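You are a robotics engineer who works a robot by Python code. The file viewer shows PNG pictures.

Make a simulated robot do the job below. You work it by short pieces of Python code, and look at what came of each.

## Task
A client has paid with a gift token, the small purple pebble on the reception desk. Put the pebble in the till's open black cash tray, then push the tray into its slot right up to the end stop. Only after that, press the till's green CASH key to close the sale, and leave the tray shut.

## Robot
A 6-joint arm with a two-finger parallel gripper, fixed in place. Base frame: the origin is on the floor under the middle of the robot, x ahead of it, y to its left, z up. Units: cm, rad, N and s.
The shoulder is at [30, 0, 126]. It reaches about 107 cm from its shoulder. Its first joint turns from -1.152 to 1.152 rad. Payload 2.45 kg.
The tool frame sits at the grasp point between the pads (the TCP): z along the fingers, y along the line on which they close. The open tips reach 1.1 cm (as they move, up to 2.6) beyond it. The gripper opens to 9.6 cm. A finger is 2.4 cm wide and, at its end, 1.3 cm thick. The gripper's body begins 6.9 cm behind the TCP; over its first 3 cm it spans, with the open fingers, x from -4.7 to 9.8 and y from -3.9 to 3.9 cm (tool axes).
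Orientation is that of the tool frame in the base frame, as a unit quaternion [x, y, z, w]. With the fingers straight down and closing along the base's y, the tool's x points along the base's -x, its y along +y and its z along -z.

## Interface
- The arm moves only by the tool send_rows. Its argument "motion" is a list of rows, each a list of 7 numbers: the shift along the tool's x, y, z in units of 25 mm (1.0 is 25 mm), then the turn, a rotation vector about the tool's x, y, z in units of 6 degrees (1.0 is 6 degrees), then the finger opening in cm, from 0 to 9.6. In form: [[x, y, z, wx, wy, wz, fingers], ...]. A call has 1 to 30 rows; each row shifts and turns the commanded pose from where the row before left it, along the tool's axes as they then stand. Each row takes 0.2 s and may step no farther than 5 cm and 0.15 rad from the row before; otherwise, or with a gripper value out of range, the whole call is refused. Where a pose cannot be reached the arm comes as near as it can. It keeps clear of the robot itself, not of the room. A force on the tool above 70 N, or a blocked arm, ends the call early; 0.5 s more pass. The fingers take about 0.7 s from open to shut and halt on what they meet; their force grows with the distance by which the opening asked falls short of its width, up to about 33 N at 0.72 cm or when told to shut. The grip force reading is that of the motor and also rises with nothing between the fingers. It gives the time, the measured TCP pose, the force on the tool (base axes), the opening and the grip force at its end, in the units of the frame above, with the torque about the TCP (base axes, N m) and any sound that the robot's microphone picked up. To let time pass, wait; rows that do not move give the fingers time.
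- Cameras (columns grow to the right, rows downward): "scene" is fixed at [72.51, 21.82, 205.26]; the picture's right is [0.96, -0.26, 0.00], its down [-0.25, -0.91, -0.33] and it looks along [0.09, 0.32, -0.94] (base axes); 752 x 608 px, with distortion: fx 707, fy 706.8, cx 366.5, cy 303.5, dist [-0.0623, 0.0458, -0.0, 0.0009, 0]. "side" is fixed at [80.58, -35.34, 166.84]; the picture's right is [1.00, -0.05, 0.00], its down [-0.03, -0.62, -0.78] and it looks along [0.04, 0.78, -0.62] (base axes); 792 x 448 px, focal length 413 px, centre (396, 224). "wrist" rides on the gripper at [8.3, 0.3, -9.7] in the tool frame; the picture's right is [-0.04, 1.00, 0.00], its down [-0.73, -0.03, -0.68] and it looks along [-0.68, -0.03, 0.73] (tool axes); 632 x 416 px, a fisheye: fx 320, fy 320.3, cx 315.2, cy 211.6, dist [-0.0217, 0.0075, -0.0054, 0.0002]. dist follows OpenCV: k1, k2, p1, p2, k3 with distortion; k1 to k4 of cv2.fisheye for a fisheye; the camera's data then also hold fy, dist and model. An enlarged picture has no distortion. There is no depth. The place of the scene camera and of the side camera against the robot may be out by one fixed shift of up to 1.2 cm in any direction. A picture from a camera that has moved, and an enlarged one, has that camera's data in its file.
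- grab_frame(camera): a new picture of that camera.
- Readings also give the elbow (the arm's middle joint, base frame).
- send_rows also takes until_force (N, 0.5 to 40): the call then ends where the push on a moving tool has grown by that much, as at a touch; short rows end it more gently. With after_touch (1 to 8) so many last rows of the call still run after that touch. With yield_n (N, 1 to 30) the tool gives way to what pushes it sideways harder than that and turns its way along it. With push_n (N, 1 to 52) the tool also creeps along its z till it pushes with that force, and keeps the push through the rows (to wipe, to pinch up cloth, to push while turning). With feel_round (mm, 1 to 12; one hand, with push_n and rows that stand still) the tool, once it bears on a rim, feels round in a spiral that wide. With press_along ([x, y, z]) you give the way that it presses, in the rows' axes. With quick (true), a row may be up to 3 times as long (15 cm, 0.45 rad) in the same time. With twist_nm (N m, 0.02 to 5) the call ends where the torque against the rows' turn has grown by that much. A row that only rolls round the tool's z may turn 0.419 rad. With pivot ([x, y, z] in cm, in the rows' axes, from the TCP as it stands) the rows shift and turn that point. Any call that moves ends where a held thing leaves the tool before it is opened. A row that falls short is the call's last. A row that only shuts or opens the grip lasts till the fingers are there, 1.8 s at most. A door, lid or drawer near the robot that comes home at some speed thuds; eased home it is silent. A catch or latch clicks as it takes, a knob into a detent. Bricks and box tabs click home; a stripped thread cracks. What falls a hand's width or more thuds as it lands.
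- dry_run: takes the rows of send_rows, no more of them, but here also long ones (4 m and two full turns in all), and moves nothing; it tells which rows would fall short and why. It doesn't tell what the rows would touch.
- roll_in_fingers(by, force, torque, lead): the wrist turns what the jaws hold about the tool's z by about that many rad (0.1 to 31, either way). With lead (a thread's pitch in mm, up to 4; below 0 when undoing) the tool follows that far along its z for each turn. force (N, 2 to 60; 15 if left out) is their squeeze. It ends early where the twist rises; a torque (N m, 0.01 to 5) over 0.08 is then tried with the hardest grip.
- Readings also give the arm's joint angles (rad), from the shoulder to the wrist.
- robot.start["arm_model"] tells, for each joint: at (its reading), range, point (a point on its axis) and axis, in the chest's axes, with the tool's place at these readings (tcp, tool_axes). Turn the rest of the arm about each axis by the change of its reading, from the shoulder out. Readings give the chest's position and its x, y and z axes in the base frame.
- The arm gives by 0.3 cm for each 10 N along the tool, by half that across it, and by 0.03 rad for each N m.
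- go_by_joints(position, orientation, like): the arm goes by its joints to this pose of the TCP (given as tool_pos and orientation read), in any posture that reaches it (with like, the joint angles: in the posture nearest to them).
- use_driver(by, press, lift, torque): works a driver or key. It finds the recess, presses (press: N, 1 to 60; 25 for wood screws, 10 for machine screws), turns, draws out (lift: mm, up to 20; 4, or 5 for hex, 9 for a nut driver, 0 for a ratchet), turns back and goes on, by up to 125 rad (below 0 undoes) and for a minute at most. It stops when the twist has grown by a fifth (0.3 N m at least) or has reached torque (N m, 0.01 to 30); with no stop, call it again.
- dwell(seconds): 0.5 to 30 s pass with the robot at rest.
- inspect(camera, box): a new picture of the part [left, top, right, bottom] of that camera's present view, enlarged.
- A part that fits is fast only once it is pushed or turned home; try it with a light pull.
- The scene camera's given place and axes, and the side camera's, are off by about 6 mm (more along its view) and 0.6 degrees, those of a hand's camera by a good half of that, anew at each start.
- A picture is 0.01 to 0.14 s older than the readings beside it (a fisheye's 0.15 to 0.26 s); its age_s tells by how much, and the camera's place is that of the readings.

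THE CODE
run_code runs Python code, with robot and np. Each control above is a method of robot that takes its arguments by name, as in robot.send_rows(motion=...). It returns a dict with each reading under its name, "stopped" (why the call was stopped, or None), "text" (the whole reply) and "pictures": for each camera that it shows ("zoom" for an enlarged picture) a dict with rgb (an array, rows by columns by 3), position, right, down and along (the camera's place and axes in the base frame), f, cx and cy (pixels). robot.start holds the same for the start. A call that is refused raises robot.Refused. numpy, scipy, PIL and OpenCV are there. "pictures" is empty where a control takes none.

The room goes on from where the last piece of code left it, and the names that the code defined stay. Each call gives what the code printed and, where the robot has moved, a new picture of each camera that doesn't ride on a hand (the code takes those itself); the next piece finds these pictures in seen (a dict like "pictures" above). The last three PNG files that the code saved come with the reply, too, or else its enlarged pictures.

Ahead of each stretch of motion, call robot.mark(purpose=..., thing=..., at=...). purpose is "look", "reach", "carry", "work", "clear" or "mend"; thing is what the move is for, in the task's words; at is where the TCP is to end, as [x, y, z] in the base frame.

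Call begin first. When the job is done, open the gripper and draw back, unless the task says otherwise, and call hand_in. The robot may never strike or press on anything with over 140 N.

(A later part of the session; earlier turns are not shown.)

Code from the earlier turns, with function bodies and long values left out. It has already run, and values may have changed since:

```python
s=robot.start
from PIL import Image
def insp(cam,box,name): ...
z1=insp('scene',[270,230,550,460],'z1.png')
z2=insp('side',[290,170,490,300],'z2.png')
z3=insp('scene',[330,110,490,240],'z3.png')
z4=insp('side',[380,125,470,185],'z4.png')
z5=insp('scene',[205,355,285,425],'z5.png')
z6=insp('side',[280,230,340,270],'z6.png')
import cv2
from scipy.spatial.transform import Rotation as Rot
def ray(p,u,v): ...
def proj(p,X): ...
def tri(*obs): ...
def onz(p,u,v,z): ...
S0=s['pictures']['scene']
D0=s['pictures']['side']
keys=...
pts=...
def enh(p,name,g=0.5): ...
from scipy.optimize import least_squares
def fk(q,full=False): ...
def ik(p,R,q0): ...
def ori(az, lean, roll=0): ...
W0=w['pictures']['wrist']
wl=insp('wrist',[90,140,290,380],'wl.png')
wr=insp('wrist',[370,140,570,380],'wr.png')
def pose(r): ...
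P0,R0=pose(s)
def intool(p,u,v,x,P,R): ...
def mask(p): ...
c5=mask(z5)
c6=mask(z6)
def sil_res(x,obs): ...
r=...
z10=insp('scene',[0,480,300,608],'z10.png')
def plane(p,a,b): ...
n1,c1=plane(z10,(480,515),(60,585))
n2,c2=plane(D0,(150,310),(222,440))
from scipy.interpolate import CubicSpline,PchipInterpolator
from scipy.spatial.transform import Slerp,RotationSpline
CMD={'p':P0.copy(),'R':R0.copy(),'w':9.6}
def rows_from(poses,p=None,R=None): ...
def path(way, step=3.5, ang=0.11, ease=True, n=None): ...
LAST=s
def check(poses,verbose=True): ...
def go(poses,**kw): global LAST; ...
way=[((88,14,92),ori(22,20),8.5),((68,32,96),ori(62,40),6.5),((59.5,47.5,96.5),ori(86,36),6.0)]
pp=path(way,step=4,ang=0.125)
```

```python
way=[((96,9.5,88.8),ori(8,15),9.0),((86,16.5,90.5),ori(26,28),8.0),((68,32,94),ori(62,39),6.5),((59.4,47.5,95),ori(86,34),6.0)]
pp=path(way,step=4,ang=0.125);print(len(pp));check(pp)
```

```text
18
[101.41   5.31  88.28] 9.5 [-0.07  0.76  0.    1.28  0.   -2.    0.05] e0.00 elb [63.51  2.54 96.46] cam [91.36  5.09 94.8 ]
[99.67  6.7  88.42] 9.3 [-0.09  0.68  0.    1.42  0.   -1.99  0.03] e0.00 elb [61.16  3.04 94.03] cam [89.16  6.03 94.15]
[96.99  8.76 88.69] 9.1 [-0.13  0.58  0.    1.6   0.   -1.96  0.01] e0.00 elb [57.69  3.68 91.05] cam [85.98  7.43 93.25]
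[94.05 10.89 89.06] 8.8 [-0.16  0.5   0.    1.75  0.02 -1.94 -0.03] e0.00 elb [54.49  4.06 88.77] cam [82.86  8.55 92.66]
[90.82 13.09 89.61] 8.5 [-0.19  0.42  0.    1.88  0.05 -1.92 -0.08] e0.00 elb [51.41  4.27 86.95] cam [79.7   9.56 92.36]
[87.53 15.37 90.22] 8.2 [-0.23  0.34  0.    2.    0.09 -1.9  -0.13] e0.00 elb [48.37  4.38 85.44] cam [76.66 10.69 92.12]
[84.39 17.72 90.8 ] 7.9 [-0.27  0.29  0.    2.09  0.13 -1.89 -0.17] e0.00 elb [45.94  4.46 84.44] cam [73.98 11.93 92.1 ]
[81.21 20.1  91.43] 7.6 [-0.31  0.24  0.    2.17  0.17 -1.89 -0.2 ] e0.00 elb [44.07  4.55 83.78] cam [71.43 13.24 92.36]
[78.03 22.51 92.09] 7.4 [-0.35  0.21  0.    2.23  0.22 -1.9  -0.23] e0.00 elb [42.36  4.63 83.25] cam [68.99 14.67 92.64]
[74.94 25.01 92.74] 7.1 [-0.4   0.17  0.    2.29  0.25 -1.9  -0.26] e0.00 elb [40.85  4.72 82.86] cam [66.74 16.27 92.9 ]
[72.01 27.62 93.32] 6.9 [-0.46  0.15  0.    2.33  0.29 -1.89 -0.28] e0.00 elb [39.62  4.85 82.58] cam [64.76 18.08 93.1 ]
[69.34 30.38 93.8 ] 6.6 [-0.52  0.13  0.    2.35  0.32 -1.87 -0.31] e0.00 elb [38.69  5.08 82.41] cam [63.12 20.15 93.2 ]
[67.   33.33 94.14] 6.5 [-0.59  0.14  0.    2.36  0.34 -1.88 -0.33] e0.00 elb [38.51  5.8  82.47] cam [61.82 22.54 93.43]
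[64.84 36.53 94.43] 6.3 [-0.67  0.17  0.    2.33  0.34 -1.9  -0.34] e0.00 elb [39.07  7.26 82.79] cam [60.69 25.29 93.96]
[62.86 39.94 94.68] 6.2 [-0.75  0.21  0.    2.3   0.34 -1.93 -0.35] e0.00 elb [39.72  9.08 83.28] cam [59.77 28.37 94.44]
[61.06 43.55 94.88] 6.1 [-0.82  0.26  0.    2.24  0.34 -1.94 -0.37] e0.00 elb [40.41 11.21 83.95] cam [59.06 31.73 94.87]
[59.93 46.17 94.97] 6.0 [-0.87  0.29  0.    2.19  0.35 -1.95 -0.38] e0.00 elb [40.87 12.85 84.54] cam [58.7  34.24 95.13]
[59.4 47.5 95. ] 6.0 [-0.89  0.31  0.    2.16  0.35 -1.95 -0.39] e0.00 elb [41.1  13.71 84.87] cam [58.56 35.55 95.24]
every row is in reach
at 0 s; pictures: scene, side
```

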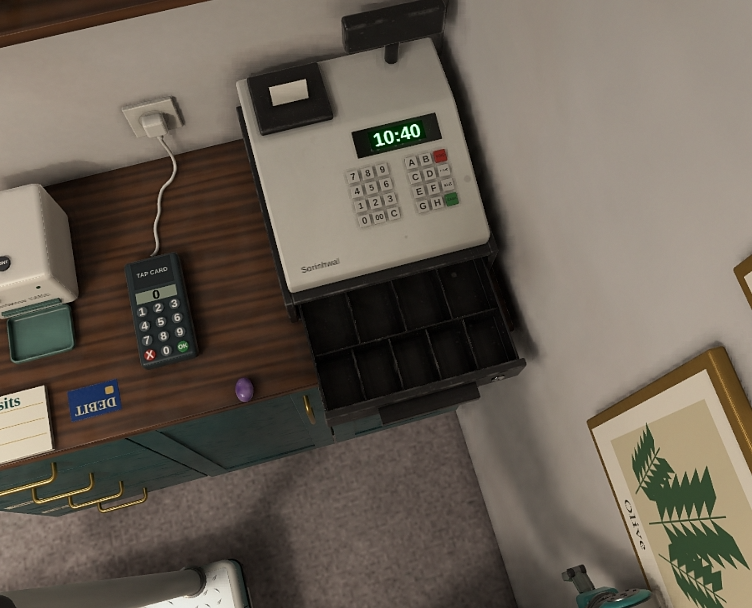

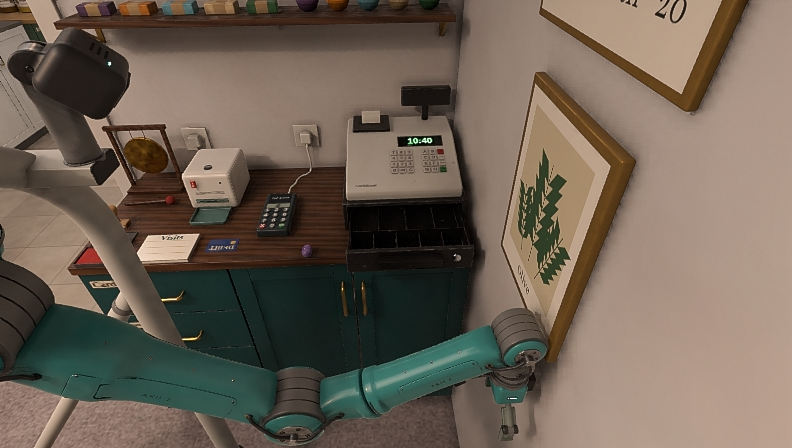

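```python
robot.mark(purpose='reach',thing='purple pebble',at=[59.4,47.5,95])
r1=go(pp)
W1=robot.grab_frame(camera='wrist')['pictures']['wrist']
Image.fromarray(W1['rgb']).resize((1264,832),Image.LANCZOS).save('w1.png')
print({a:b for a,b in W1.items() if a!='rgb'})
```

```text
t: 4.8
tool_pos: [59.33, 47.68, 95.18]
orientation: [-0.651, 0.701, 0.2, 0.212]
contact_force: [-0.6, 0.1, 0.2]
wrist_torque: [-0.03, 0.0, 0.02]
width: 6.1
grip_force: 0.1
joint angles: [-0.894, 0.319, 0.0, 2.166, 0.351, -1.958, -0.38]
elbow: [41.02, 13.93, 85.25]
joints allow a turn about the tool's z of: [3.316, -2.618]
chest position: [30.25, -0.05, 125.85]
chest axes: [[1.0, 0.0, -0.0017], [0.0, 1.0, -0.0007], [0.0017, 0.0007, 1.0]]
{'position': array([58.15, 35.55, 98.62]), 'right': array([-0.99,  0.11,  0.03]), 'down': array([0.05, 0.23, 0.97]), 'along': array([ 0.1 ,  0.97, -0.23]), 'f': 320.0, 'cx': 315.2, 'cy': 211.6, 'fy': 320.3, 'dist': array([-0.02,  0.01, -0.01,  0.  ]), 'model': 'fisheye', 'age_s': 0.221}
at 5 s; pictures: scene, side, w1.png
```

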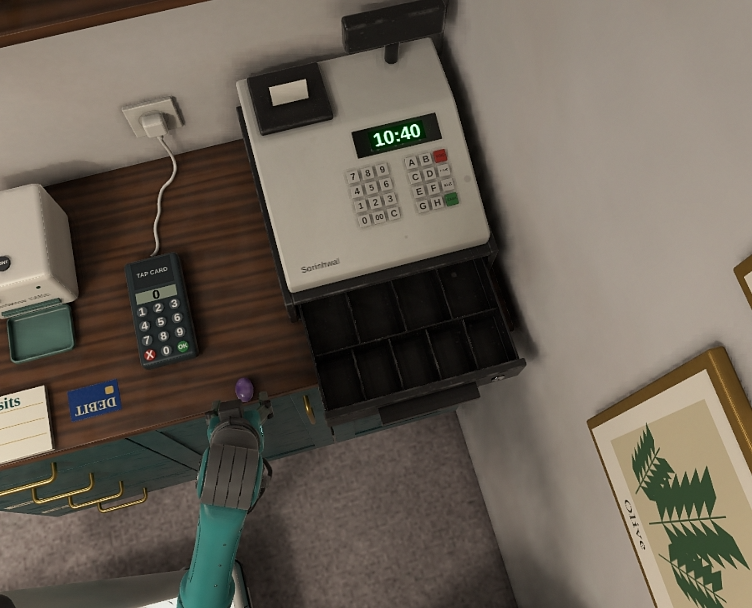

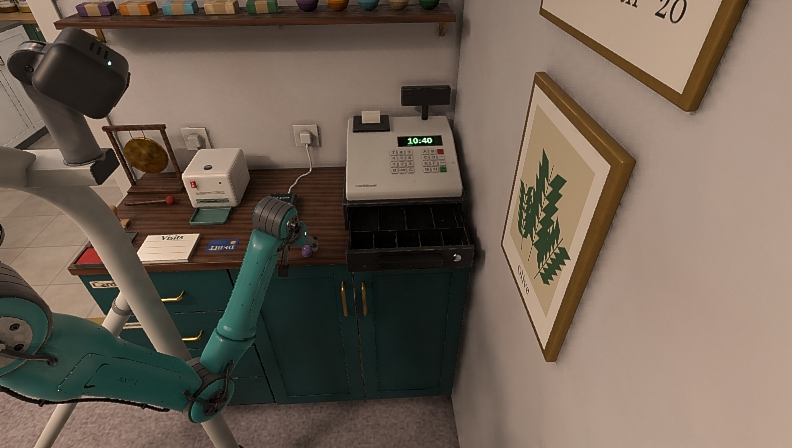

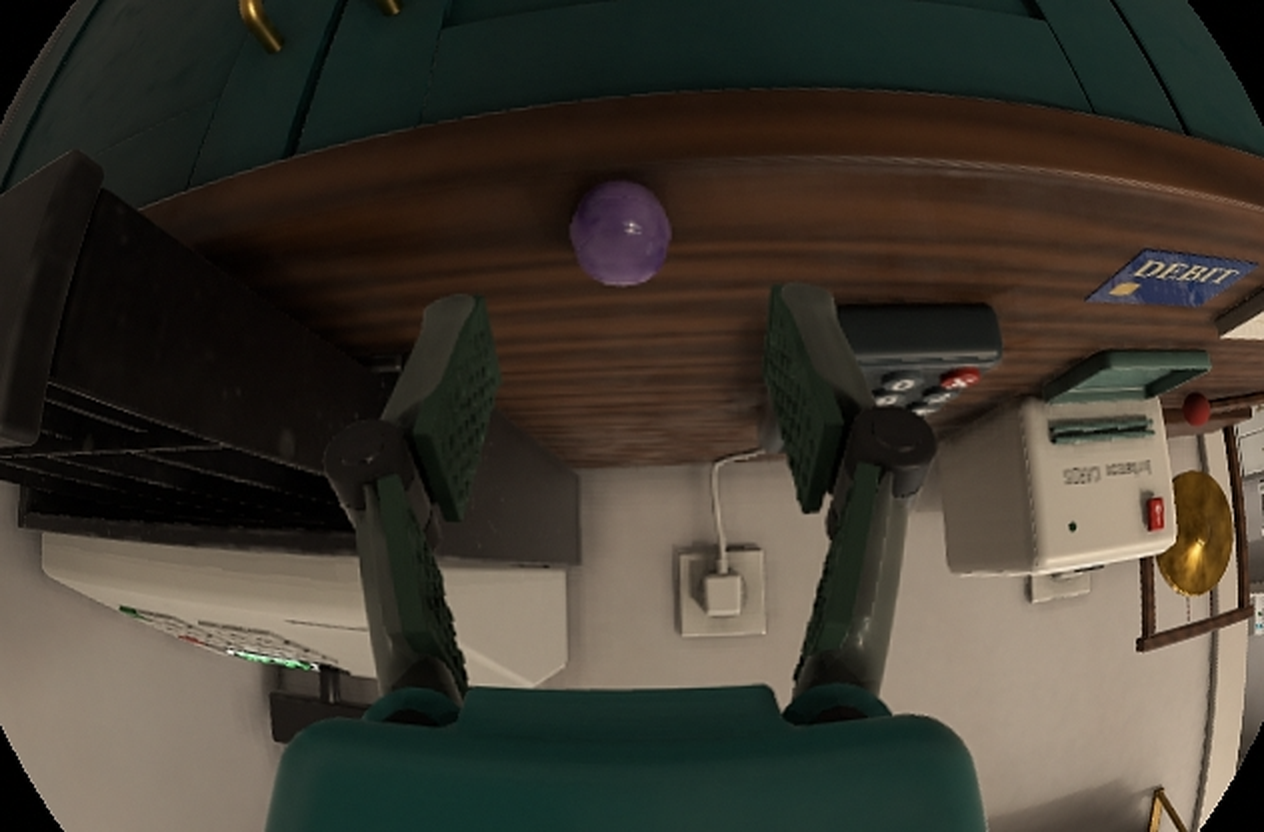

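```python
P1,R1=pose(r1)
a1=insp('scene',[195,370,295,450],'a1.png');enh(a1,'a1.png',0.6)
a2=insp('side',[265,210,345,285],'a2.png');enh(a2,'a2.png',0.6)
a3=insp('wrist',[150,70,480,290],'a3.png');enh(a3,'a3.png',0.6)
```

```text
a1.png {'position': array([ 72.51,  21.82, 205.26]), 'right': array([ 0.96, -0.26,  0.  ]), 'down': array([-0.25, -0.91, -0.33]), 'along': array([ 0.09,  0.32, -0.94]), 'f': 5261.8, 'cx': 1284.8, 'cy': -494.0, 'age_s': 0.094, 'rgb': (605, 752, 3)}
a2.png {'position': array([ 80.58, -35.34, 166.84]), 'right': array([ 1.  , -0.05,  0.  ]), 'down': array([-0.03, -0.62, -0.78]), 'along': array([ 0.04,  0.78, -0.62]), 'f': 2464.7, 'cx': 939.6, 'cy': 83.6, 'age_s': 0.079, 'rgb': (448, 792, 3)}
a3.png {'position': array([58.15, 35.55, 98.62]), 'right': array([-0.99,  0.11,  0.03]), 'down': array([0.05, 0.23, 0.97]), 'along': array([ 0.1 ,  0.97, -0.23]), 'f': 509.2, 'cx': 316.3, 'cy': 380.7, 'age_s': 0.221, 'rgb': (632, 632, 3)}
at 5 s; pictures: a1.png, a2.png, a3.png
```

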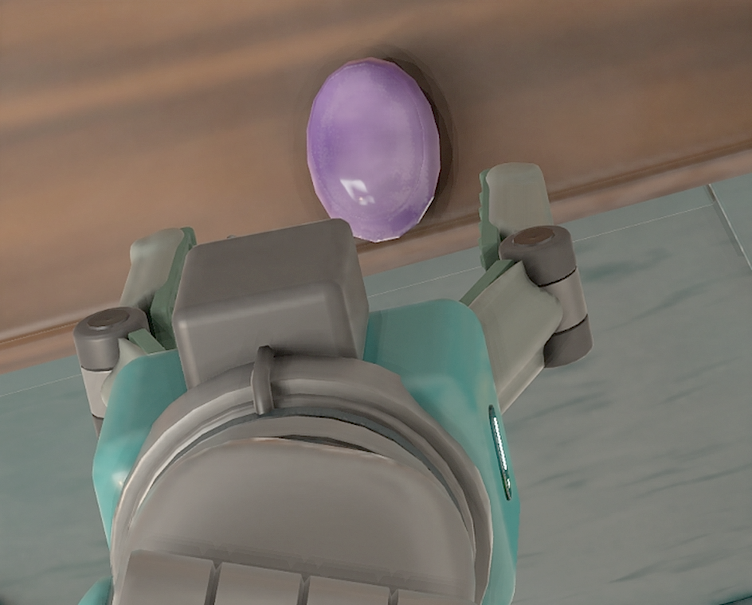

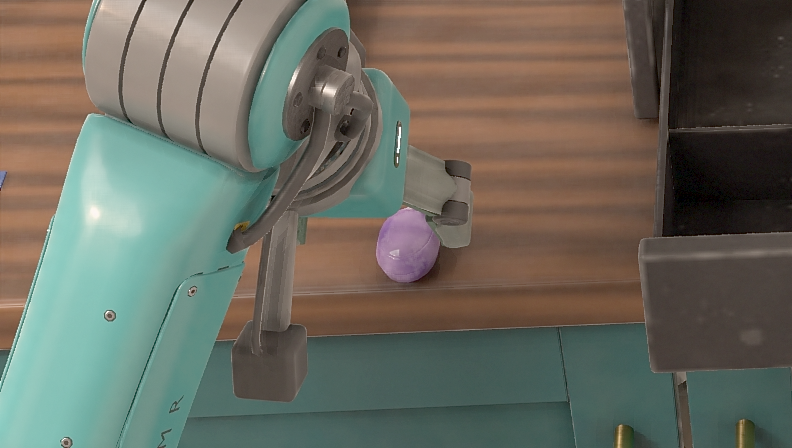

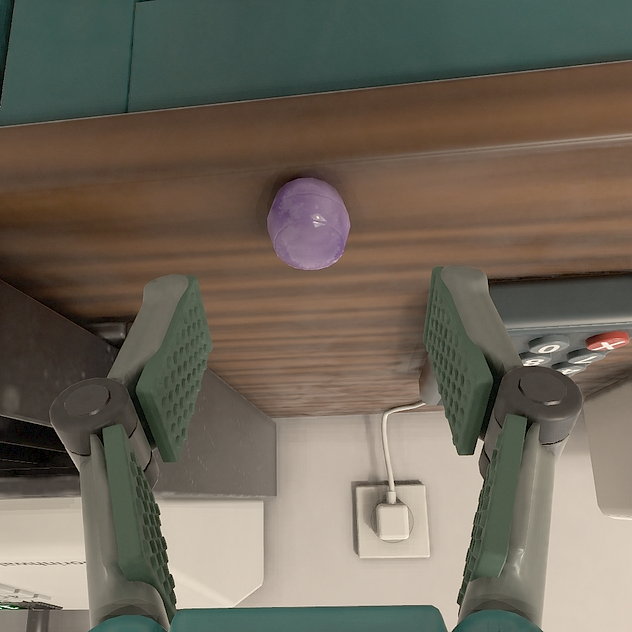

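```python
for n,p,u,v,x in [('L tip near',a3,196,278,1.2),('L tip far',a3,212,346,-1.2),('L pad root near',a3,149,393,1.2),('L pad root far',a3,175,461,-1.2),('L knuckle c',a3,88,398,1.5),
 ('R tip near',a3,433,268,1.2),('R tip far',a3,424,336,-1.2),('R pad root near',a3,477,383,1.2),('R pad root far',a3,458,454,-1.2),('R knuckle c',a3,543,388,1.5)]:
    print(n,intool(p,u,v,x,P1,R1))
print('scene')
for n,p,u,v,x in [('-y tip far',a1,481,173,-1.2),('+y tip far',a1,192,228,-1.2),('-y knuckle',a1,534,237,-1.5),('+y knuckle',a1,109,319,-1.5)]:
    print(n,intool(p,u,v,x,P1,R1))
X,e=tri((a1,534,237),(a2,458,165));print('knuckle -y',X,e,R1.T@(X-P1))
print('pebble wrist+scene',tri((a3,308.5,223),(z5,370.3,299.4)),'wrist+side',tri((a3,308.5,223),(z6,361.8,234.4)))
print(proj(a3,[59.59,52.29,88.12]))
ca3=mask(W1);print(cv2.fitEllipse(ca3.astype(np.float32)))
b1=insp('wrist',[0,50,220,340],'b1.png');enh(b1,'b1.png',0.45)
b2=insp('wrist',[420,100,632,300],'b2.png');enh(b2,'b2.png',0.7)
b3=insp('scene',[0,80,260,440],'b3.png')
```

```text
L tip near [ 1.2  -3.18  2.06]
L tip far [-1.2  -3.21  2.19]
L pad root near [ 1.2  -3.36 -2.29]
L pad root far [-1.2  -3.42 -2.12]
L knuckle c [ 1.5  -4.37 -2.7 ]
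R tip near [1.2  3.06 2.15]
R tip far [-1.2   3.1   2.35]
R pad root near [ 1.2   3.19 -2.27]
R pad root far [-1.2   3.2  -2.11]
R knuckle c [ 1.5   4.25 -2.77]
scene
-y tip far [-1.2  -2.74  2.02]
+y tip far [-1.2   3.48  2.01]
-y knuckle [-1.5  -4.09 -3.08]
+y knuckle [-1.5   4.65 -3.14]
knuckle -y [63.51 47.29 97.12] [0.24, 0.24] [-1.02 -4.19 -1.68]
pebble wrist+scene (array([59.72, 52.02, 88.88]), [0.25, 0.25]) wrist+side (array([59.96, 51.3 , 89.12]), [0.12, 0.12])
[[319.08 209.26]]
((310.2768859863281, 116.83997344970703), (45.798011779785156, 49.29856491088867), 163.82077026367188)
b1.png {'position': array([58.15, 35.55, 98.62]), 'right': array([-0.99,  0.11,  0.03]), 'down': array([0.05, 0.23, 0.97]), 'along': array([ 0.1 ,  0.97, -0.23]), 'f': 220.5, 'cx': 472.7, 'cy': 472.7, 'age_s': 0.221, 'rgb': (632, 632, 3)}
b2.png {'position': array([58.15, 35.55, 98.62]), 'right': array([-0.99,  0.11,  0.03]), 'down': array([0.05, 0.23, 0.97]), 'along': array([ 0.1 ,  0.97, -0.23]), 'f': 451.5, 'cx': -154.1, 'cy': 348.3, 'age_s': 0.221, 'rgb': (632, 632, 3)}
b3.png {'position': array([ 72.51,  21.82, 205.26]), 'right': array([ 0.96, -0.26,  0.  ]), 'down': array([-0.25, -0.91, -0.33]), 'along': array([ 0.09,  0.32, -0.94]), 'f': 1168.1, 'cx': 653.8, 'cy': 376.1, 'age_s': 0.094, 'rgb': (605, 752, 3)}
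at 5 s; pictures: b1.png, b2.png, b3.png
```

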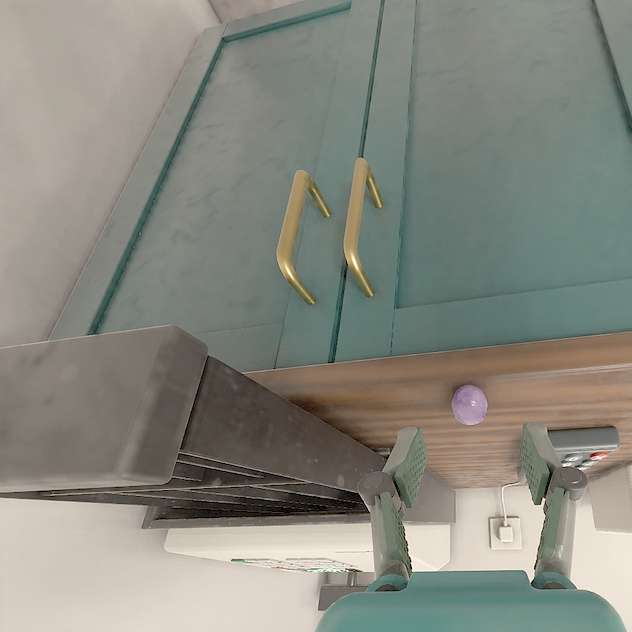

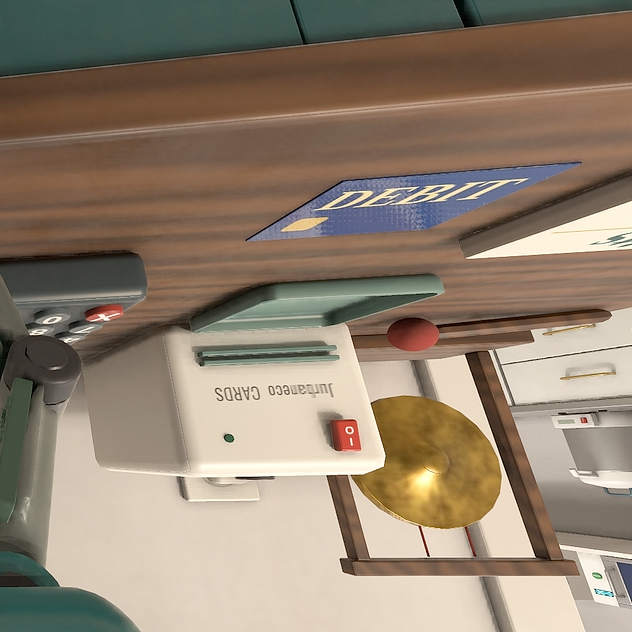

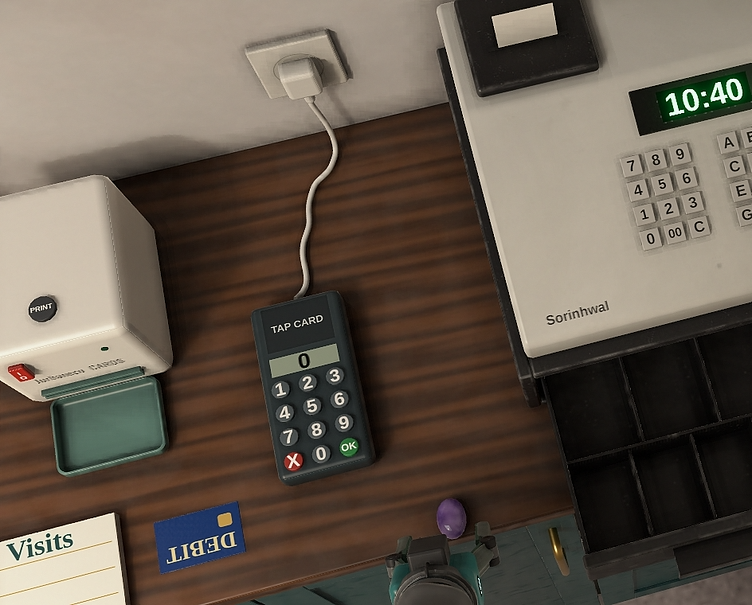

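```python
c1=insp('scene',[0,270,200,440],'c1.png')
c2=insp('side',[180,170,300,260],'c2.png')
c3=insp('scene',[100,80,200,170],'c3.png')
```

```text
c1.png {'position': array([ 72.51,  21.82, 205.26]), 'right': array([ 0.96, -0.26,  0.  ]), 'down': array([-0.25, -0.91, -0.33]), 'along': array([ 0.09,  0.32, -0.94]), 'f': 2476.7, 'cx': 1321.5, 'cy': 119.2, 'age_s': 0.094, 'rgb': (605, 752, 3)}
c2.png {'position': array([ 80.58, -35.34, 166.84]), 'right': array([ 1.  , -0.05,  0.  ]), 'down': array([-0.03, -0.62, -0.78]), 'along': array([ 0.04,  0.78, -0.62]), 'f': 2053.9, 'cx': 1172.5, 'cy': 268.8, 'age_s': 0.079, 'rgb': (448, 792, 3)}
c3.png {'position': array([ 72.51,  21.82, 205.26]), 'right': array([ 0.96, -0.26,  0.  ]), 'down': array([-0.25, -0.91, -0.33]), 'along': array([ 0.09,  0.32, -0.94]), 'f': 4640.6, 'cx': 1812.7, 'cy': 1487.0, 'age_s': 0.094, 'rgb': (605, 752, 3)}
at 5 s; pictures: c1.png, c2.png, c3.png
```

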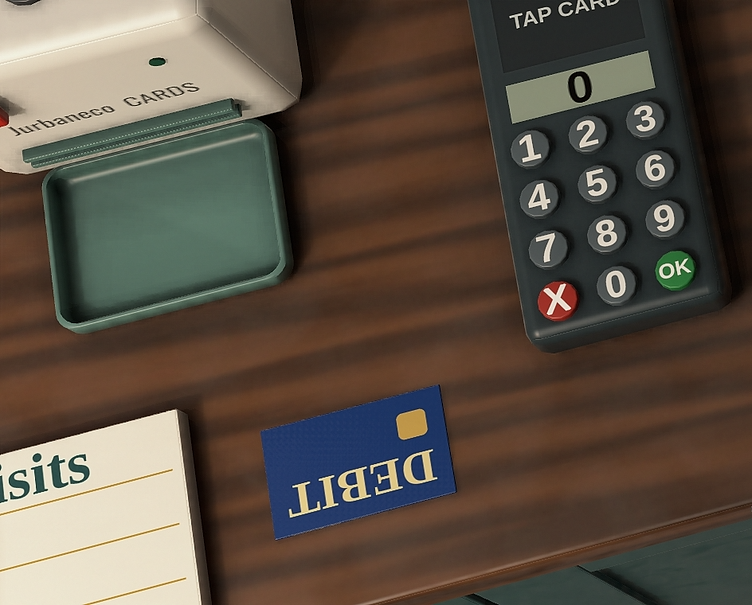

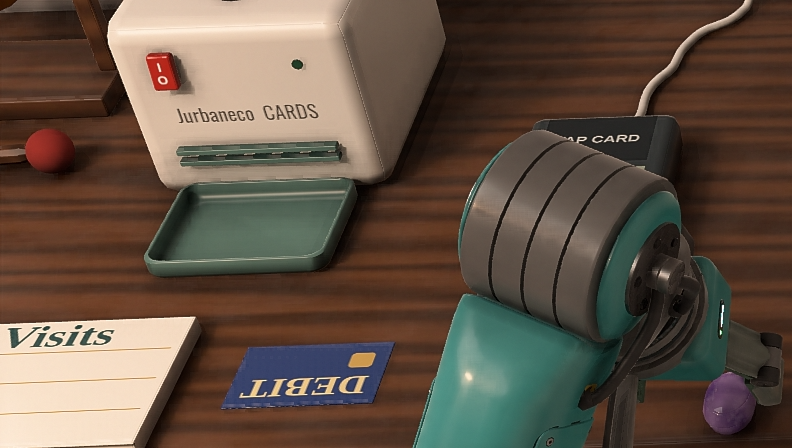

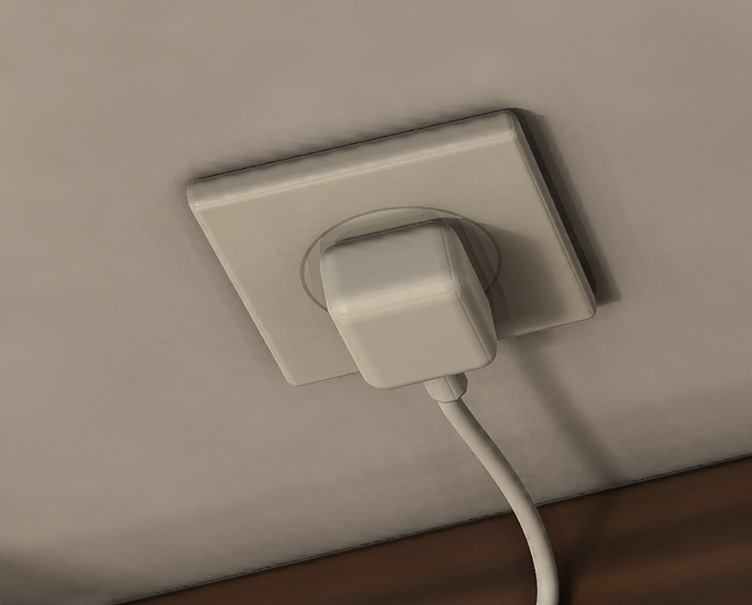

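```python
c4=insp('side',[280,112,340,160],'c4.png')
c5_=insp('wrist',[0,65,110,290],'c5.png');enh(c5_,'c5.png',0.45)
c6_=insp('side',[335,195,425,325],'c6.png');enh(c6_,'c6.png',0.5)
```

```text
c4.png {'position': array([ 80.58, -35.34, 166.84]), 'right': array([ 1.  , -0.05,  0.  ]), 'down': array([-0.03, -0.62, -0.78]), 'along': array([ 0.04,  0.78, -0.62]), 'f': 3851.1, 'cx': 1198.7, 'cy': 1045.3, 'age_s': 0.079, 'rgb': (448, 792, 3)}
c5.png {'position': array([58.15, 35.55, 98.62]), 'right': array([-0.99,  0.11,  0.03]), 'down': array([0.05, 0.23, 0.97]), 'along': array([ 0.1 ,  0.97, -0.23]), 'f': 499.3, 'cx': 966.1, 'cy': 428.1, 'age_s': 0.221, 'rgb': (632, 632, 3)}
c6.png {'position': array([ 80.58, -35.34, 166.84]), 'right': array([ 1.  , -0.05,  0.  ]), 'down': array([-0.03, -0.62, -0.78]), 'along': array([ 0.04,  0.78, -0.62]), 'f': 1422.0, 'cx': 451.1, 'cy': 99.9, 'age_s': 0.079, 'rgb': (448, 792, 3)}
at 5 s; pictures: c4.png, c5.png, c6.png
```

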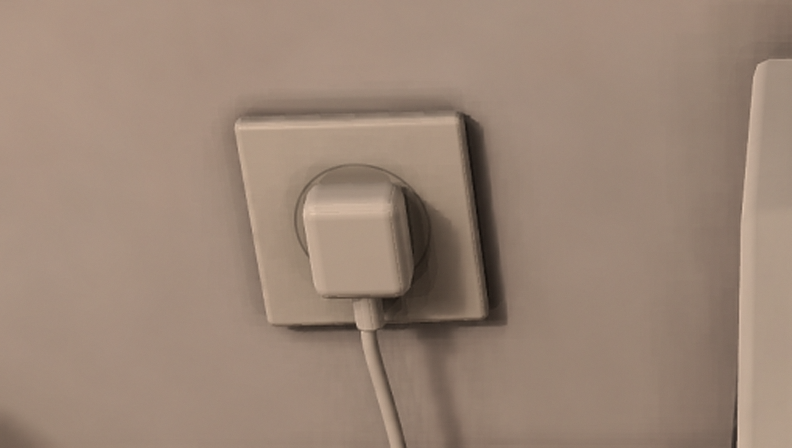

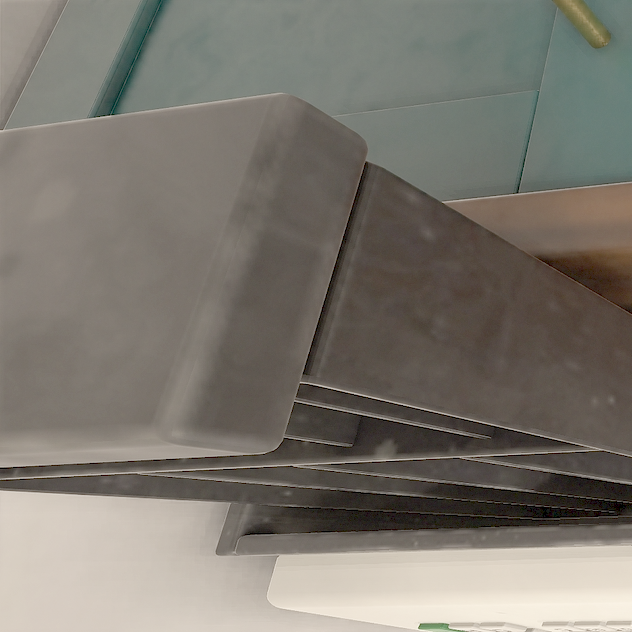

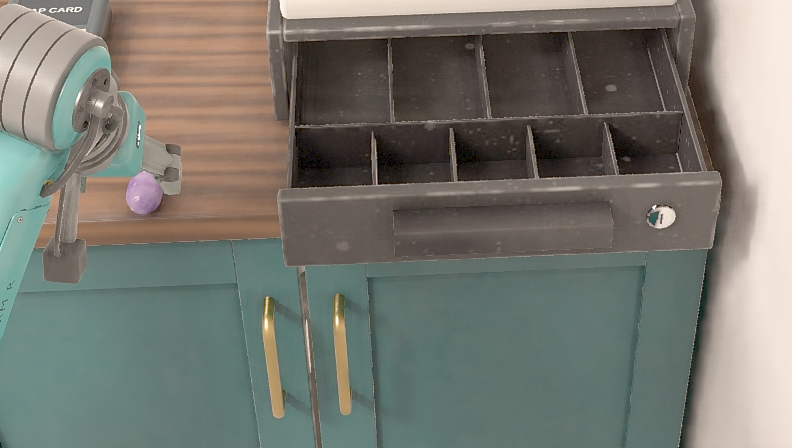

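```python
def camid(p):
    q=np.array(p['position'])
    if np.linalg.norm(q-S0['position'])<0.1: return 0
    if np.linalg.norm(q-D0['position'])<0.1: return 1
    return 2
def corr(p,C):
    i=camid(p);M=np.array([p['right'],p['down'],p['along']]).T
    o=np.array(p['position'])+M@C[i*6:i*6+3]+(C[18:21] if i<2 else 0)
    M2=M@Rot.from_rotvec(C[i*6+3:i*6+6]).as_matrix()
    q=dict(p);q['position']=o;q['right'],q['down'],q['along']=M2.T
    return q
OBS={'pebble':[(z5,370.3,299.4),(z6,361.8,234.4),(a3,308.5,223)],
'cTL':[(c1,261,431),(c2,249,347),(b2,428,230)],'cTR':[(c1,439,385),(c2,394,342),(b2,246,240)],'cBR':[(c1,456,492),(c2,373,403),(b2,345,180)],'cBL':[(c1,276,539),(c2,221,409),(b2,582,163)],
'chip':[(c1,412,424),(c2,361,360),(b2,304,224)],'led':[(c1,157,62),(c2,297,65),(b2,229,438)],'rX':[(c1,557,299),(a3,607,341)],'r0':[(c1,616,284),(a3,548,346)],
'sTL':[(c3,192,206),(c4,236,127),(a3,430,557)],'sTR':[(c3,514,135),(c4,459,120),(a3,359,558)],'sBR':[(c3,595,317),(c4,486,319),(a3,356,485)],'sBL':[(c3,291,385),(c4,270,325),(a3,426,483)],
'plug':[(c3,412,340),(c4,355,252),(a3,393,522)],'dstain':[(z1,292,287),(z2,397,211),(c5_,385,449)],'pBLF':[(z1,160,517),(z2,251,350),(c5_,283,95)],'pTLB':[(z1,151,477),(z2,245,276),(c5_,278,452)]}
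for k,(a,b) in keys.items(): OBS[k]=[(z3,*a),(z4,*b)]
for k in ['lock','spot','div1','div2','div3','div4','rdiv1','rdiv2','rdiv3','handle root L','handle root R','handle top front L','handle top front R','housing L','housing R','front top R']:
    OBS[k]=[(z1,*pts[k][0]),(z2,*pts[k][1])]
# finger features: (picture,u,v,P,R,function of geometry G)
# G: tipx, tipy0,tipz0, tipy1,tipz1, kx, ky1,kz1, padlen
FO=[]
for (p,u,v,sx,sy) in [(wl,404,80,1,-1),(wl,437,168,-1,-1),(wr,140,70,1,1),(wr,118,157,-1,1)]:
    FO.append((p,u,v,P0,R0,lambda G,sx=sx,sy=sy:np.array([sx*G[0],sy*G[1],G[2]])))
for (p,u,v,sx,sy) in [(a3,196,278,1,-1),(a3,212,346,-1,-1),(a3,433,268,1,1),(a3,424,336,-1,1),(a1,481,173,-1,-1),(a1,192,228,-1,1)]:
    FO.append((p,u,v,P1,R1,lambda G,sx=sx,sy=sy:np.array([sx*G[0],sy*G[3],G[4]])))
for (p,u,v,sx,sy) in [(a3,88,398,1,-1),(a3,543,388,1,1),(a1,534,237,-1,-1),(a1,109,319,-1,1),(a2,457,163,-1,-1)]:
    FO.append((p,u,v,P1,R1,lambda G,sx=sx,sy=sy:np.array([sx*G[5],sy*G[6],G[7]])))
G0=np.array([1.2,4.81,1.1,3.05,2.3,1.4,4.3,-2.8]);GS=np.array([.05,.1,.15,.1,.4,.15,.3,.5])
CS=np.array([.4,.4,.7,.007,.007,.007]*2+[.22,.22,.35,.004,.004,.004]+[.6,.6,.6])
def rawdir(p,u,v):
    o,d=ray(p,u,v);M=np.array([p['right'],p['down'],p['along']]).T
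    return M,np.linalg.solve(M,d)
def BA():
    names=list(OBS);L=[]
    for j,k in enumerate(names):
        for p,u,v in OBS[k]: L.append((camid(p),np.array(p['position']),*rawdir(p,u,v),j,None))
    for p,u,v,P,R,f in FO: L.append((camid(p),np.array(p['position']),*rawdir(p,u,v),None,(P,R,f)))
    X0=np.array([tri(*OBS[k])[0] for k in names]);ng=len(G0)
    def res(x):
        C=x[:21];G=x[21:21+ng];X=x[21+ng:].reshape(-1,3);out=[C/CS,(G-G0)/GS]
        Rc=[Rot.from_rotvec(C[i*6+3:i*6+6]).as_matrix() for i in range(3)]
        for i,o,M,dc,j,F in L:
            o2=o+M@C[i*6:i*6+3]+(C[18:21] if i<2 else 0);d=M@Rc[i]@dc;d=d/np.linalg.norm(d)
            Y=X[j] if F is None else F[0]+F[1]@F[2](G)
            v=Y-o2;dist=np.linalg.norm(v)
            sig=np.hypot(0.05,dist*(0.0005,0.0008,0.002)[i])
            out.append((v-(v@d)*d)/sig)
        # level desk card, level key rows
        g=lambda k:X[names.index(k)]
        out.append(np.array([(g('7')[2]-g('VOID')[2])/.05,(g('0')[2]-g('CASH')[2])/.05,(g('cTL')[2]-g('cBR')[2])/.05,(g('sTL')[1]-g('sBL')[1])/.1]))
        return np.concatenate(out)
    r=least_squares(res,np.r_[np.zeros(21),G0,X0.ravel()],loss='soft_l1')
    cov=np.linalg.inv(r.jac.T@r.jac);sd=np.sqrt(np.diag(cov))[21+ng:].reshape(-1,3)
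    return r.x[:21],r.x[21:21+ng],dict(zip(names,r.x[21+ng:].reshape(-1,3))),dict(zip(names,sd)),r
C,G,LM,SD,rr=BA()
print(rr.cost,np.abs(rr.fun).max());print((C/CS).round(1));print(G)
for k in LM: print(k,LM[k],SD[k])
```

```text
27.634062392602583 3.1209561539450528
[ 0.  -0.7  0.6 -0.4  0.5  0.4 -0.2  0.4 -0.7  0.6  0.2  0.9  0.1 -0.5
  0.8  0.1  0.1 -0.5 -0.   0.2 -0.2]
[ 1.18  4.83  0.95  3.09  2.3   1.32  4.37 -2.37]
pebble [59.91 52.11 88.76] [0.06 0.16 0.19]
cTL [30.56 59.95 87.84] [0.23 0.2  0.21]
cTR [39.1  59.96 87.78] [0.17 0.2  0.22]
cBR [39.12 54.53 87.83] [0.17 0.17 0.21]
cBL [30.56 54.57 87.81] [0.23 0.18 0.22]
chip [37.57 58.38 87.83] [0.18 0.19 0.21]
led [31.76 75.34 97.75] [0.23 0.29 0.22]
rX [46.06 61.61 90.92] [0.13 0.2  0.2 ]
r0 [48.93 61.56 91.04] [0.11 0.2  0.19]
sTL [ 51.78  99.9  104.88] [0.18 0.47 0.26]
sTR [ 60.04  99.72 104.98] [0.17 0.46 0.25]
sBR [60.05 99.97 96.52] [0.17 0.48 0.27]
sBL [51.74 99.95 96.56] [0.18 0.47 0.27]
plug [ 55.87  97.42 100.86] [0.16 0.45 0.25]
dstain [83.45 53.08 94.06] [0.19 0.17 0.19]
pBLF [71.82 42.23 89.73] [0.11 0.13 0.18]
pTLB [71.88 43.51 96.39] [0.12 0.13 0.16]
CASH [100.22  70.09 103.4 ] [0.3  0.27 0.26]
VOID [100.23  77.06 105.51] [0.31 0.31 0.27]
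7 [ 85.65  77.03 105.51] [0.22 0.29 0.27]
0 [ 85.67  70.04 103.4 ] [0.21 0.25 0.26]
A [ 95.38  76.94 105.6 ] [0.28 0.32 0.31]
G [ 95.33  70.02 103.45] [0.27 0.27 0.3 ]
SUB [100.21  72.38 104.1 ] [0.31 0.29 0.31]
H [ 97.79  70.02 103.45] [0.29 0.28 0.3 ]
dispTL [ 87.27  83.79 107.51] [0.24 0.36 0.31]
dispTR [101.33  83.69 107.58] [0.33 0.37 0.33]
dispBL [ 87.27  79.62 106.11] [0.23 0.33 0.3 ]
dispBR [101.31  79.67 106.14] [0.33 0.34 0.33]
lock [100.3   41.9   93.44] [0.29 0.19 0.29]
spot [99.61 62.   90.2 ] [0.3  0.25 0.32]
div1 [78.82 52.81 94.43] [0.15 0.17 0.26]
div2 [85.05 52.72 94.41] [0.19 0.18 0.27]
div3 [91.31 52.79 94.25] [0.23 0.19 0.28]
div4 [97.67 52.83 94.01] [0.28 0.2  0.29]
rdiv1 [80.31 53.29 94.3 ] [0.17 0.18 0.27]
rdiv2 [88.17 53.28 94.33] [0.21 0.19 0.28]
rdiv3 [96.04 53.29 94.35] [0.27 0.2  0.29]
handle root L [80.28 42.11 95.18] [0.16 0.16 0.26]
handle root R [96.34 42.07 94.92] [0.28 0.18 0.28]
handle top front L [80.18 39.87 94.77] [0.16 0.16 0.26]
handle top front R [96.25 39.62 94.8 ] [0.26 0.18 0.28]
housing L [71.58 61.67 96.87] [0.12 0.21 0.26]
housing R [105.    61.78  96.78] [0.33 0.25 0.31]
front top R [104.69  42.49  96.24] [0.32 0.2  0.29]
at 5 s; pictures: none, as the robot has not moved
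```

```python
ca=mask(a3);c5m=mask(z5);c6m=mask(z6)
z0=np.zeros(3)
r=least_squares(lambda x:sil_res(x,[(corr(z5,C),c5m[::8],z0),(corr(z6,C),c6m[::6],z0),(corr(a3,C),ca[::4],z0)]),[59.9,52.1,88.8,2,1.5,1.1,1.5])
print(r.x,np.degrees(r.x[6]),np.abs(r.fun).mean())
PEB=r.x[:3]
for az in (80,86):
  for lean in (19,20,21,22,23,24,25):
    R=ori(az,lean);d=2.6*np.cos(np.radians(lean))+1.2*np.sin(np.radians(lean))
    z=87.7+0.15+d
    t=(z-PEB[2]+0.25*R[2,0])/(-R[2,2]);p=PEB-R@np.array([0.25,0,t])
    q,e=ik(p,R,LAST['joint angles']);print(az,lean,p,round(t,2),q[5].round(3),round(e,2))
```

```text
[59.91 52.08 88.93  2.08  1.42  1.31  1.51] 86.70068805205747 0.02037549988740077
80 19 [59.85 51.74 90.7 ] 1.79 -2.007 0.52
80 20 [59.85 51.7  90.7 ] 1.8 -2.007 0.23
80 21 [59.84 51.67 90.71] 1.81 -2.004 0.0
80 22 [59.84 51.63 90.71] 1.82 -1.989 0.0
80 23 [59.83 51.6  90.71] 1.83 -1.974 0.0
80 24 [59.82 51.56 90.71] 1.84 -1.959 0.0
80 25 [59.82 51.53 90.71] 1.85 -1.943 0.0
86 19 [59.89 51.73 90.7 ] 1.79 -2.007 0.7
86 20 [59.89 51.7  90.7 ] 1.8 -2.007 0.43
86 21 [59.88 51.66 90.71] 1.81 -2.007 0.15
86 22 [59.88 51.63 90.71] 1.82 -2.0 0.0
86 23 [59.88 51.59 90.71] 1.83 -1.986 0.0
86 24 [59.88 51.56 90.71] 1.84 -1.971 0.0
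86 25 [59.87 51.52 90.71] 1.85 -1.956 0.0
at 5 s; pictures: none, as the robot has not moved
```

```python
def sync(r=None):
    r=r or LAST
    CMD['p'],CMD['R']=pose(r)
sync()
tg=np.array([59.88,51.56,90.75])
pp=path([((59.8,50.3,93.0),ori(86,28),5.3),(tg,ori(86,24),4.8)],step=1.6,ang=0.06)
print(len(pp))
robot.mark(purpose='reach',thing='purple pebble',at=list(map(float,tg)))
r2=go(pp)
P2,R2=pose(r2)
d1=insp('wrist',[200,90,430,290],'d1.png');enh(d1,'d1.png',0.6)
d2=insp('scene',[195,350,295,430],'d2.png');enh(d2,'d2.png',0.6)
print(R2.T@(PEB-P2))
```

```text
6
t: 6.3
tool_pos: [59.99, 51.44, 90.72]
orientation: [-0.669, 0.713, 0.143, 0.153]
contact_force: [0.3, -0.2, -0.7]
wrist_torque: [0.02, -0.03, 0.0]
width: 4.87
grip_force: 0.1
joint angles: [-0.967, 0.384, 0.0, 1.97, 0.232, -1.972, -0.408]
elbow: [41.63, 16.69, 86.42]
joints allow a turn about the tool's z of: [3.316, -2.443]
chest position: [30.25, -0.04, 125.85]
chest axes: [[1.0, 0.0, -0.0017], [0.0, 1.0, -0.0008], [0.0017, 0.0008, 1.0]]
d1.png {'position': array([58.99, 40.11, 96.12]), 'right': array([-0.99,  0.1 ,  0.02]), 'down': array([0.05, 0.39, 0.92]), 'along': array([ 0.09,  0.92, -0.39]), 'f': 792.5, 'cx': 316.4, 'cy': 378.7, 'age_s': 0.213, 'rgb': (632, 632, 3)}
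d2.png {'position': array([ 72.51,  21.82, 205.26]), 'right': array([ 0.96, -0.26,  0.  ]), 'down': array([-0.25, -0.91, -0.33]), 'along': array([ 0.09,  0.32, -0.94]), 'f': 5266.2, 'cx': 1285.3, 'cy': -344.8, 'age_s': 0.086, 'rgb': (605, 752, 3)}
[0.16 0.12 1.89]
at 6 s; pictures: scene, side, d1.png, d2.png
```

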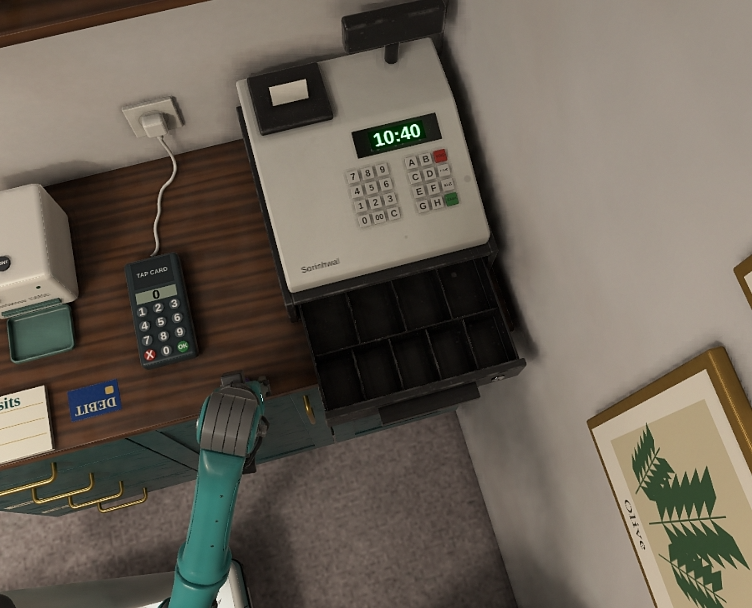

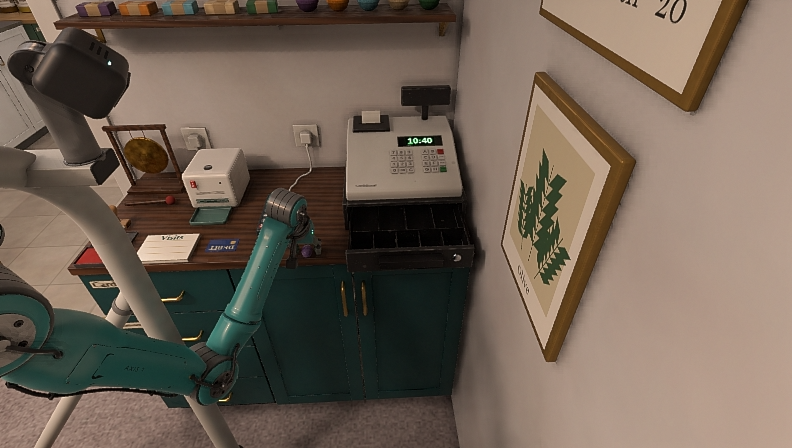

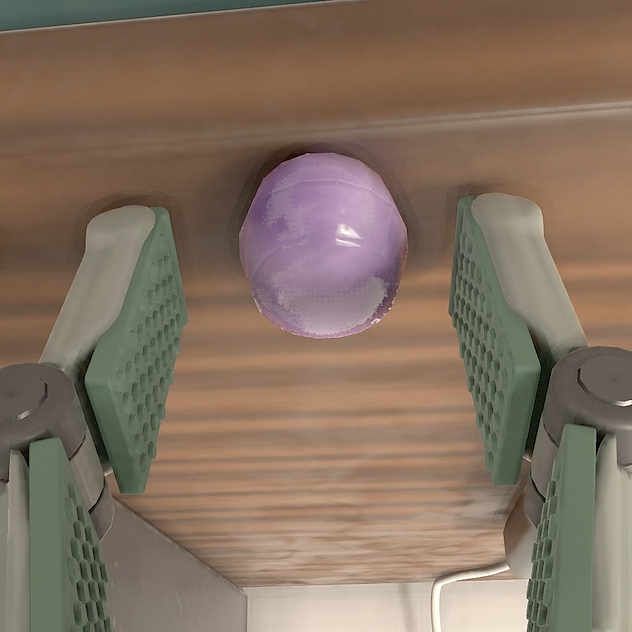

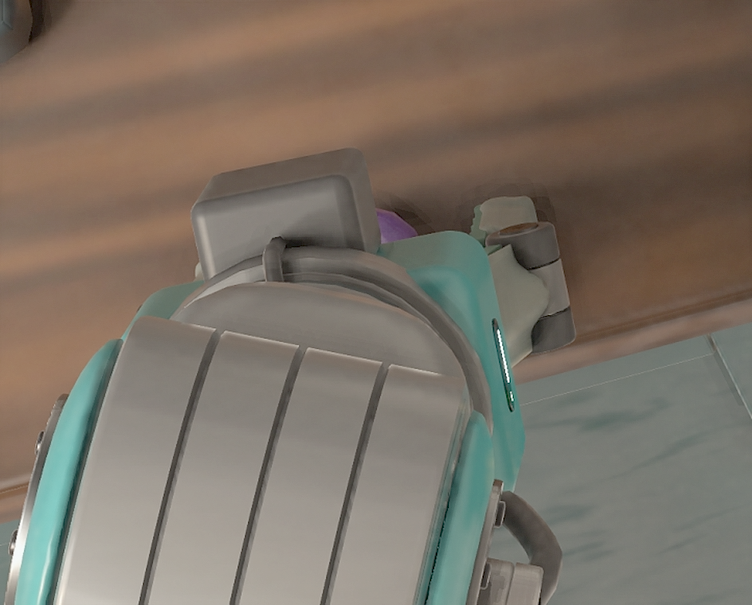

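```python
X,e=tri((corr(d1,C),323,245),(corr(a3,C),308.5,223),(corr(z5,C),370.3,299.4));print(X,e,R2.T@(X-P2))
for n,u,v,x in [('L',167,209,1.2),('Lf',188,318,-1.2),('R',459,198,1.2),('Rf',449,309,-1.2)]: print(n,intool(corr(d1,C),u,v,x,P2,R2))
if abs((R2.T@(X-P2))[2])<2.15:
    r3=go([(CMD['p'],CMD['R'],3.6),(CMD['p'],CMD['R'],2.2),(CMD['p'],CMD['R'],2.2)])
    d3=insp('wrist',[200,90,430,290],'d3.png');enh(d3,'d3.png',0.6)
```

```text
[59.92 52.16 88.53] [0.17, 0.15, 0.07] [0.25 0.12 2.29]
L [ 1.2  -2.5   2.38]
Lf [-1.2  -2.52  2.47]
R [1.2  2.38 2.42]
Rf [-1.2   2.41  2.5 ]
at 6 s; pictures: none, as the robot has not moved
```

```python
cd=np.array([(310,153),(335,153),(360,162),(380,177),(394,202),(408,232),(405,262),(395,295),(385,315),(360,332),(328,338),(295,334),(272,322),(254,297),(245,268),(239,236),(249,208),(263,180),(285,161)],float)
for name,obs in [('all',[(corr(z5,C),c5m[::16],z0),(corr(z6,C),c6m[::16],z0),(corr(a3,C),ca[::10],z0),(corr(d1,C),cd,z0)]),('scene+d1',[(corr(z5,C),c5m[::16],z0),(corr(d1,C),cd,z0)]),('scene+a3',[(corr(z5,C),c5m[::16],z0),(corr(a3,C),ca[::10],z0)])]:
    r=least_squares(lambda x:sil_res(x,obs),[59.9,52.1,88.8,2,1.5,1.1,1.5])
    print(name,r.x,np.abs(r.fun).mean().round(3),R2.T@(r.x[:3]-P2))
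print('fk1',fk(r1['joint angles'])[0],P1,'fk2',fk(r2['joint angles'])[0],P2)
for r_,R_ in ((r1,R1),(r2,R2)): print(np.degrees(Rot.from_matrix(R_.T@fk(r_['joint angles'])[1]).as_rotvec()))
for p,P,R in((W0,P0,R0),(W1,P1,R1),(d1,P2,R2)): print(R.T@(p['position']-P),R.T@p['along'])
W2=robot.grab_frame(camera='wrist')['pictures']['wrist']
Image.fromarray(W2['rgb']).resize((1264,832),Image.LANCZOS).save('w2.png')
d4=insp('wrist',[420,100,632,300],'d4.png');enh(d4,'d4.png',0.7)
d5=insp('side',[280,225,340,270],'d5.png');enh(d5,'d5.png',0.6)
```

```text
all [59.9  52.11 88.79  2.11  1.41  1.33  1.51] 0.043 [0.18 0.13 2.04]
scene+d1 [59.88 52.19 88.48  2.06  1.45  1.38  1.5 ] 0.02 [0.24 0.16 2.35]
scene+a3 [59.92 52.08 88.92  2.07  1.42  1.27  1.5 ] 0.019 [0.15 0.12 1.9 ]
fk1 [59.2  47.68 95.37] [59.33 47.68 95.18] fk2 [59.8  51.52 91.01] [59.99 51.44 90.72]
[ 0.11 -0.02  0.04]
[ 0.02 -0.25 -0.02]
[ 8.21  0.5  -9.79] [-0.68 -0.03  0.73]
[ 8.2   0.31 -9.65] [-0.68 -0.03  0.73]
[ 8.16  0.27 -9.58] [-0.68 -0.03  0.73]
d4.png {'position': array([58.99, 40.11, 96.12]), 'right': array([-0.99,  0.1 ,  0.02]), 'down': array([0.05, 0.39, 0.92]), 'along': array([ 0.09,  0.92, -0.39]), 'f': 451.5, 'cx': -154.1, 'cy': 348.3, 'age_s': 0.213, 'rgb': (632, 632, 3)}
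d5.png {'position': array([ 80.58, -35.34, 166.84]), 'right': array([ 1.  , -0.05,  0.  ]), 'down': array([-0.03, -0.62, -0.78]), 'along': array([ 0.04,  0.78, -0.62]), 'f': 4107.9, 'cx': 1252.2, 'cy': -10.0, 'age_s': 0.105, 'rgb': (448, 792, 3)}
at 6 s; pictures: w2.png, d4.png, d5.png
```

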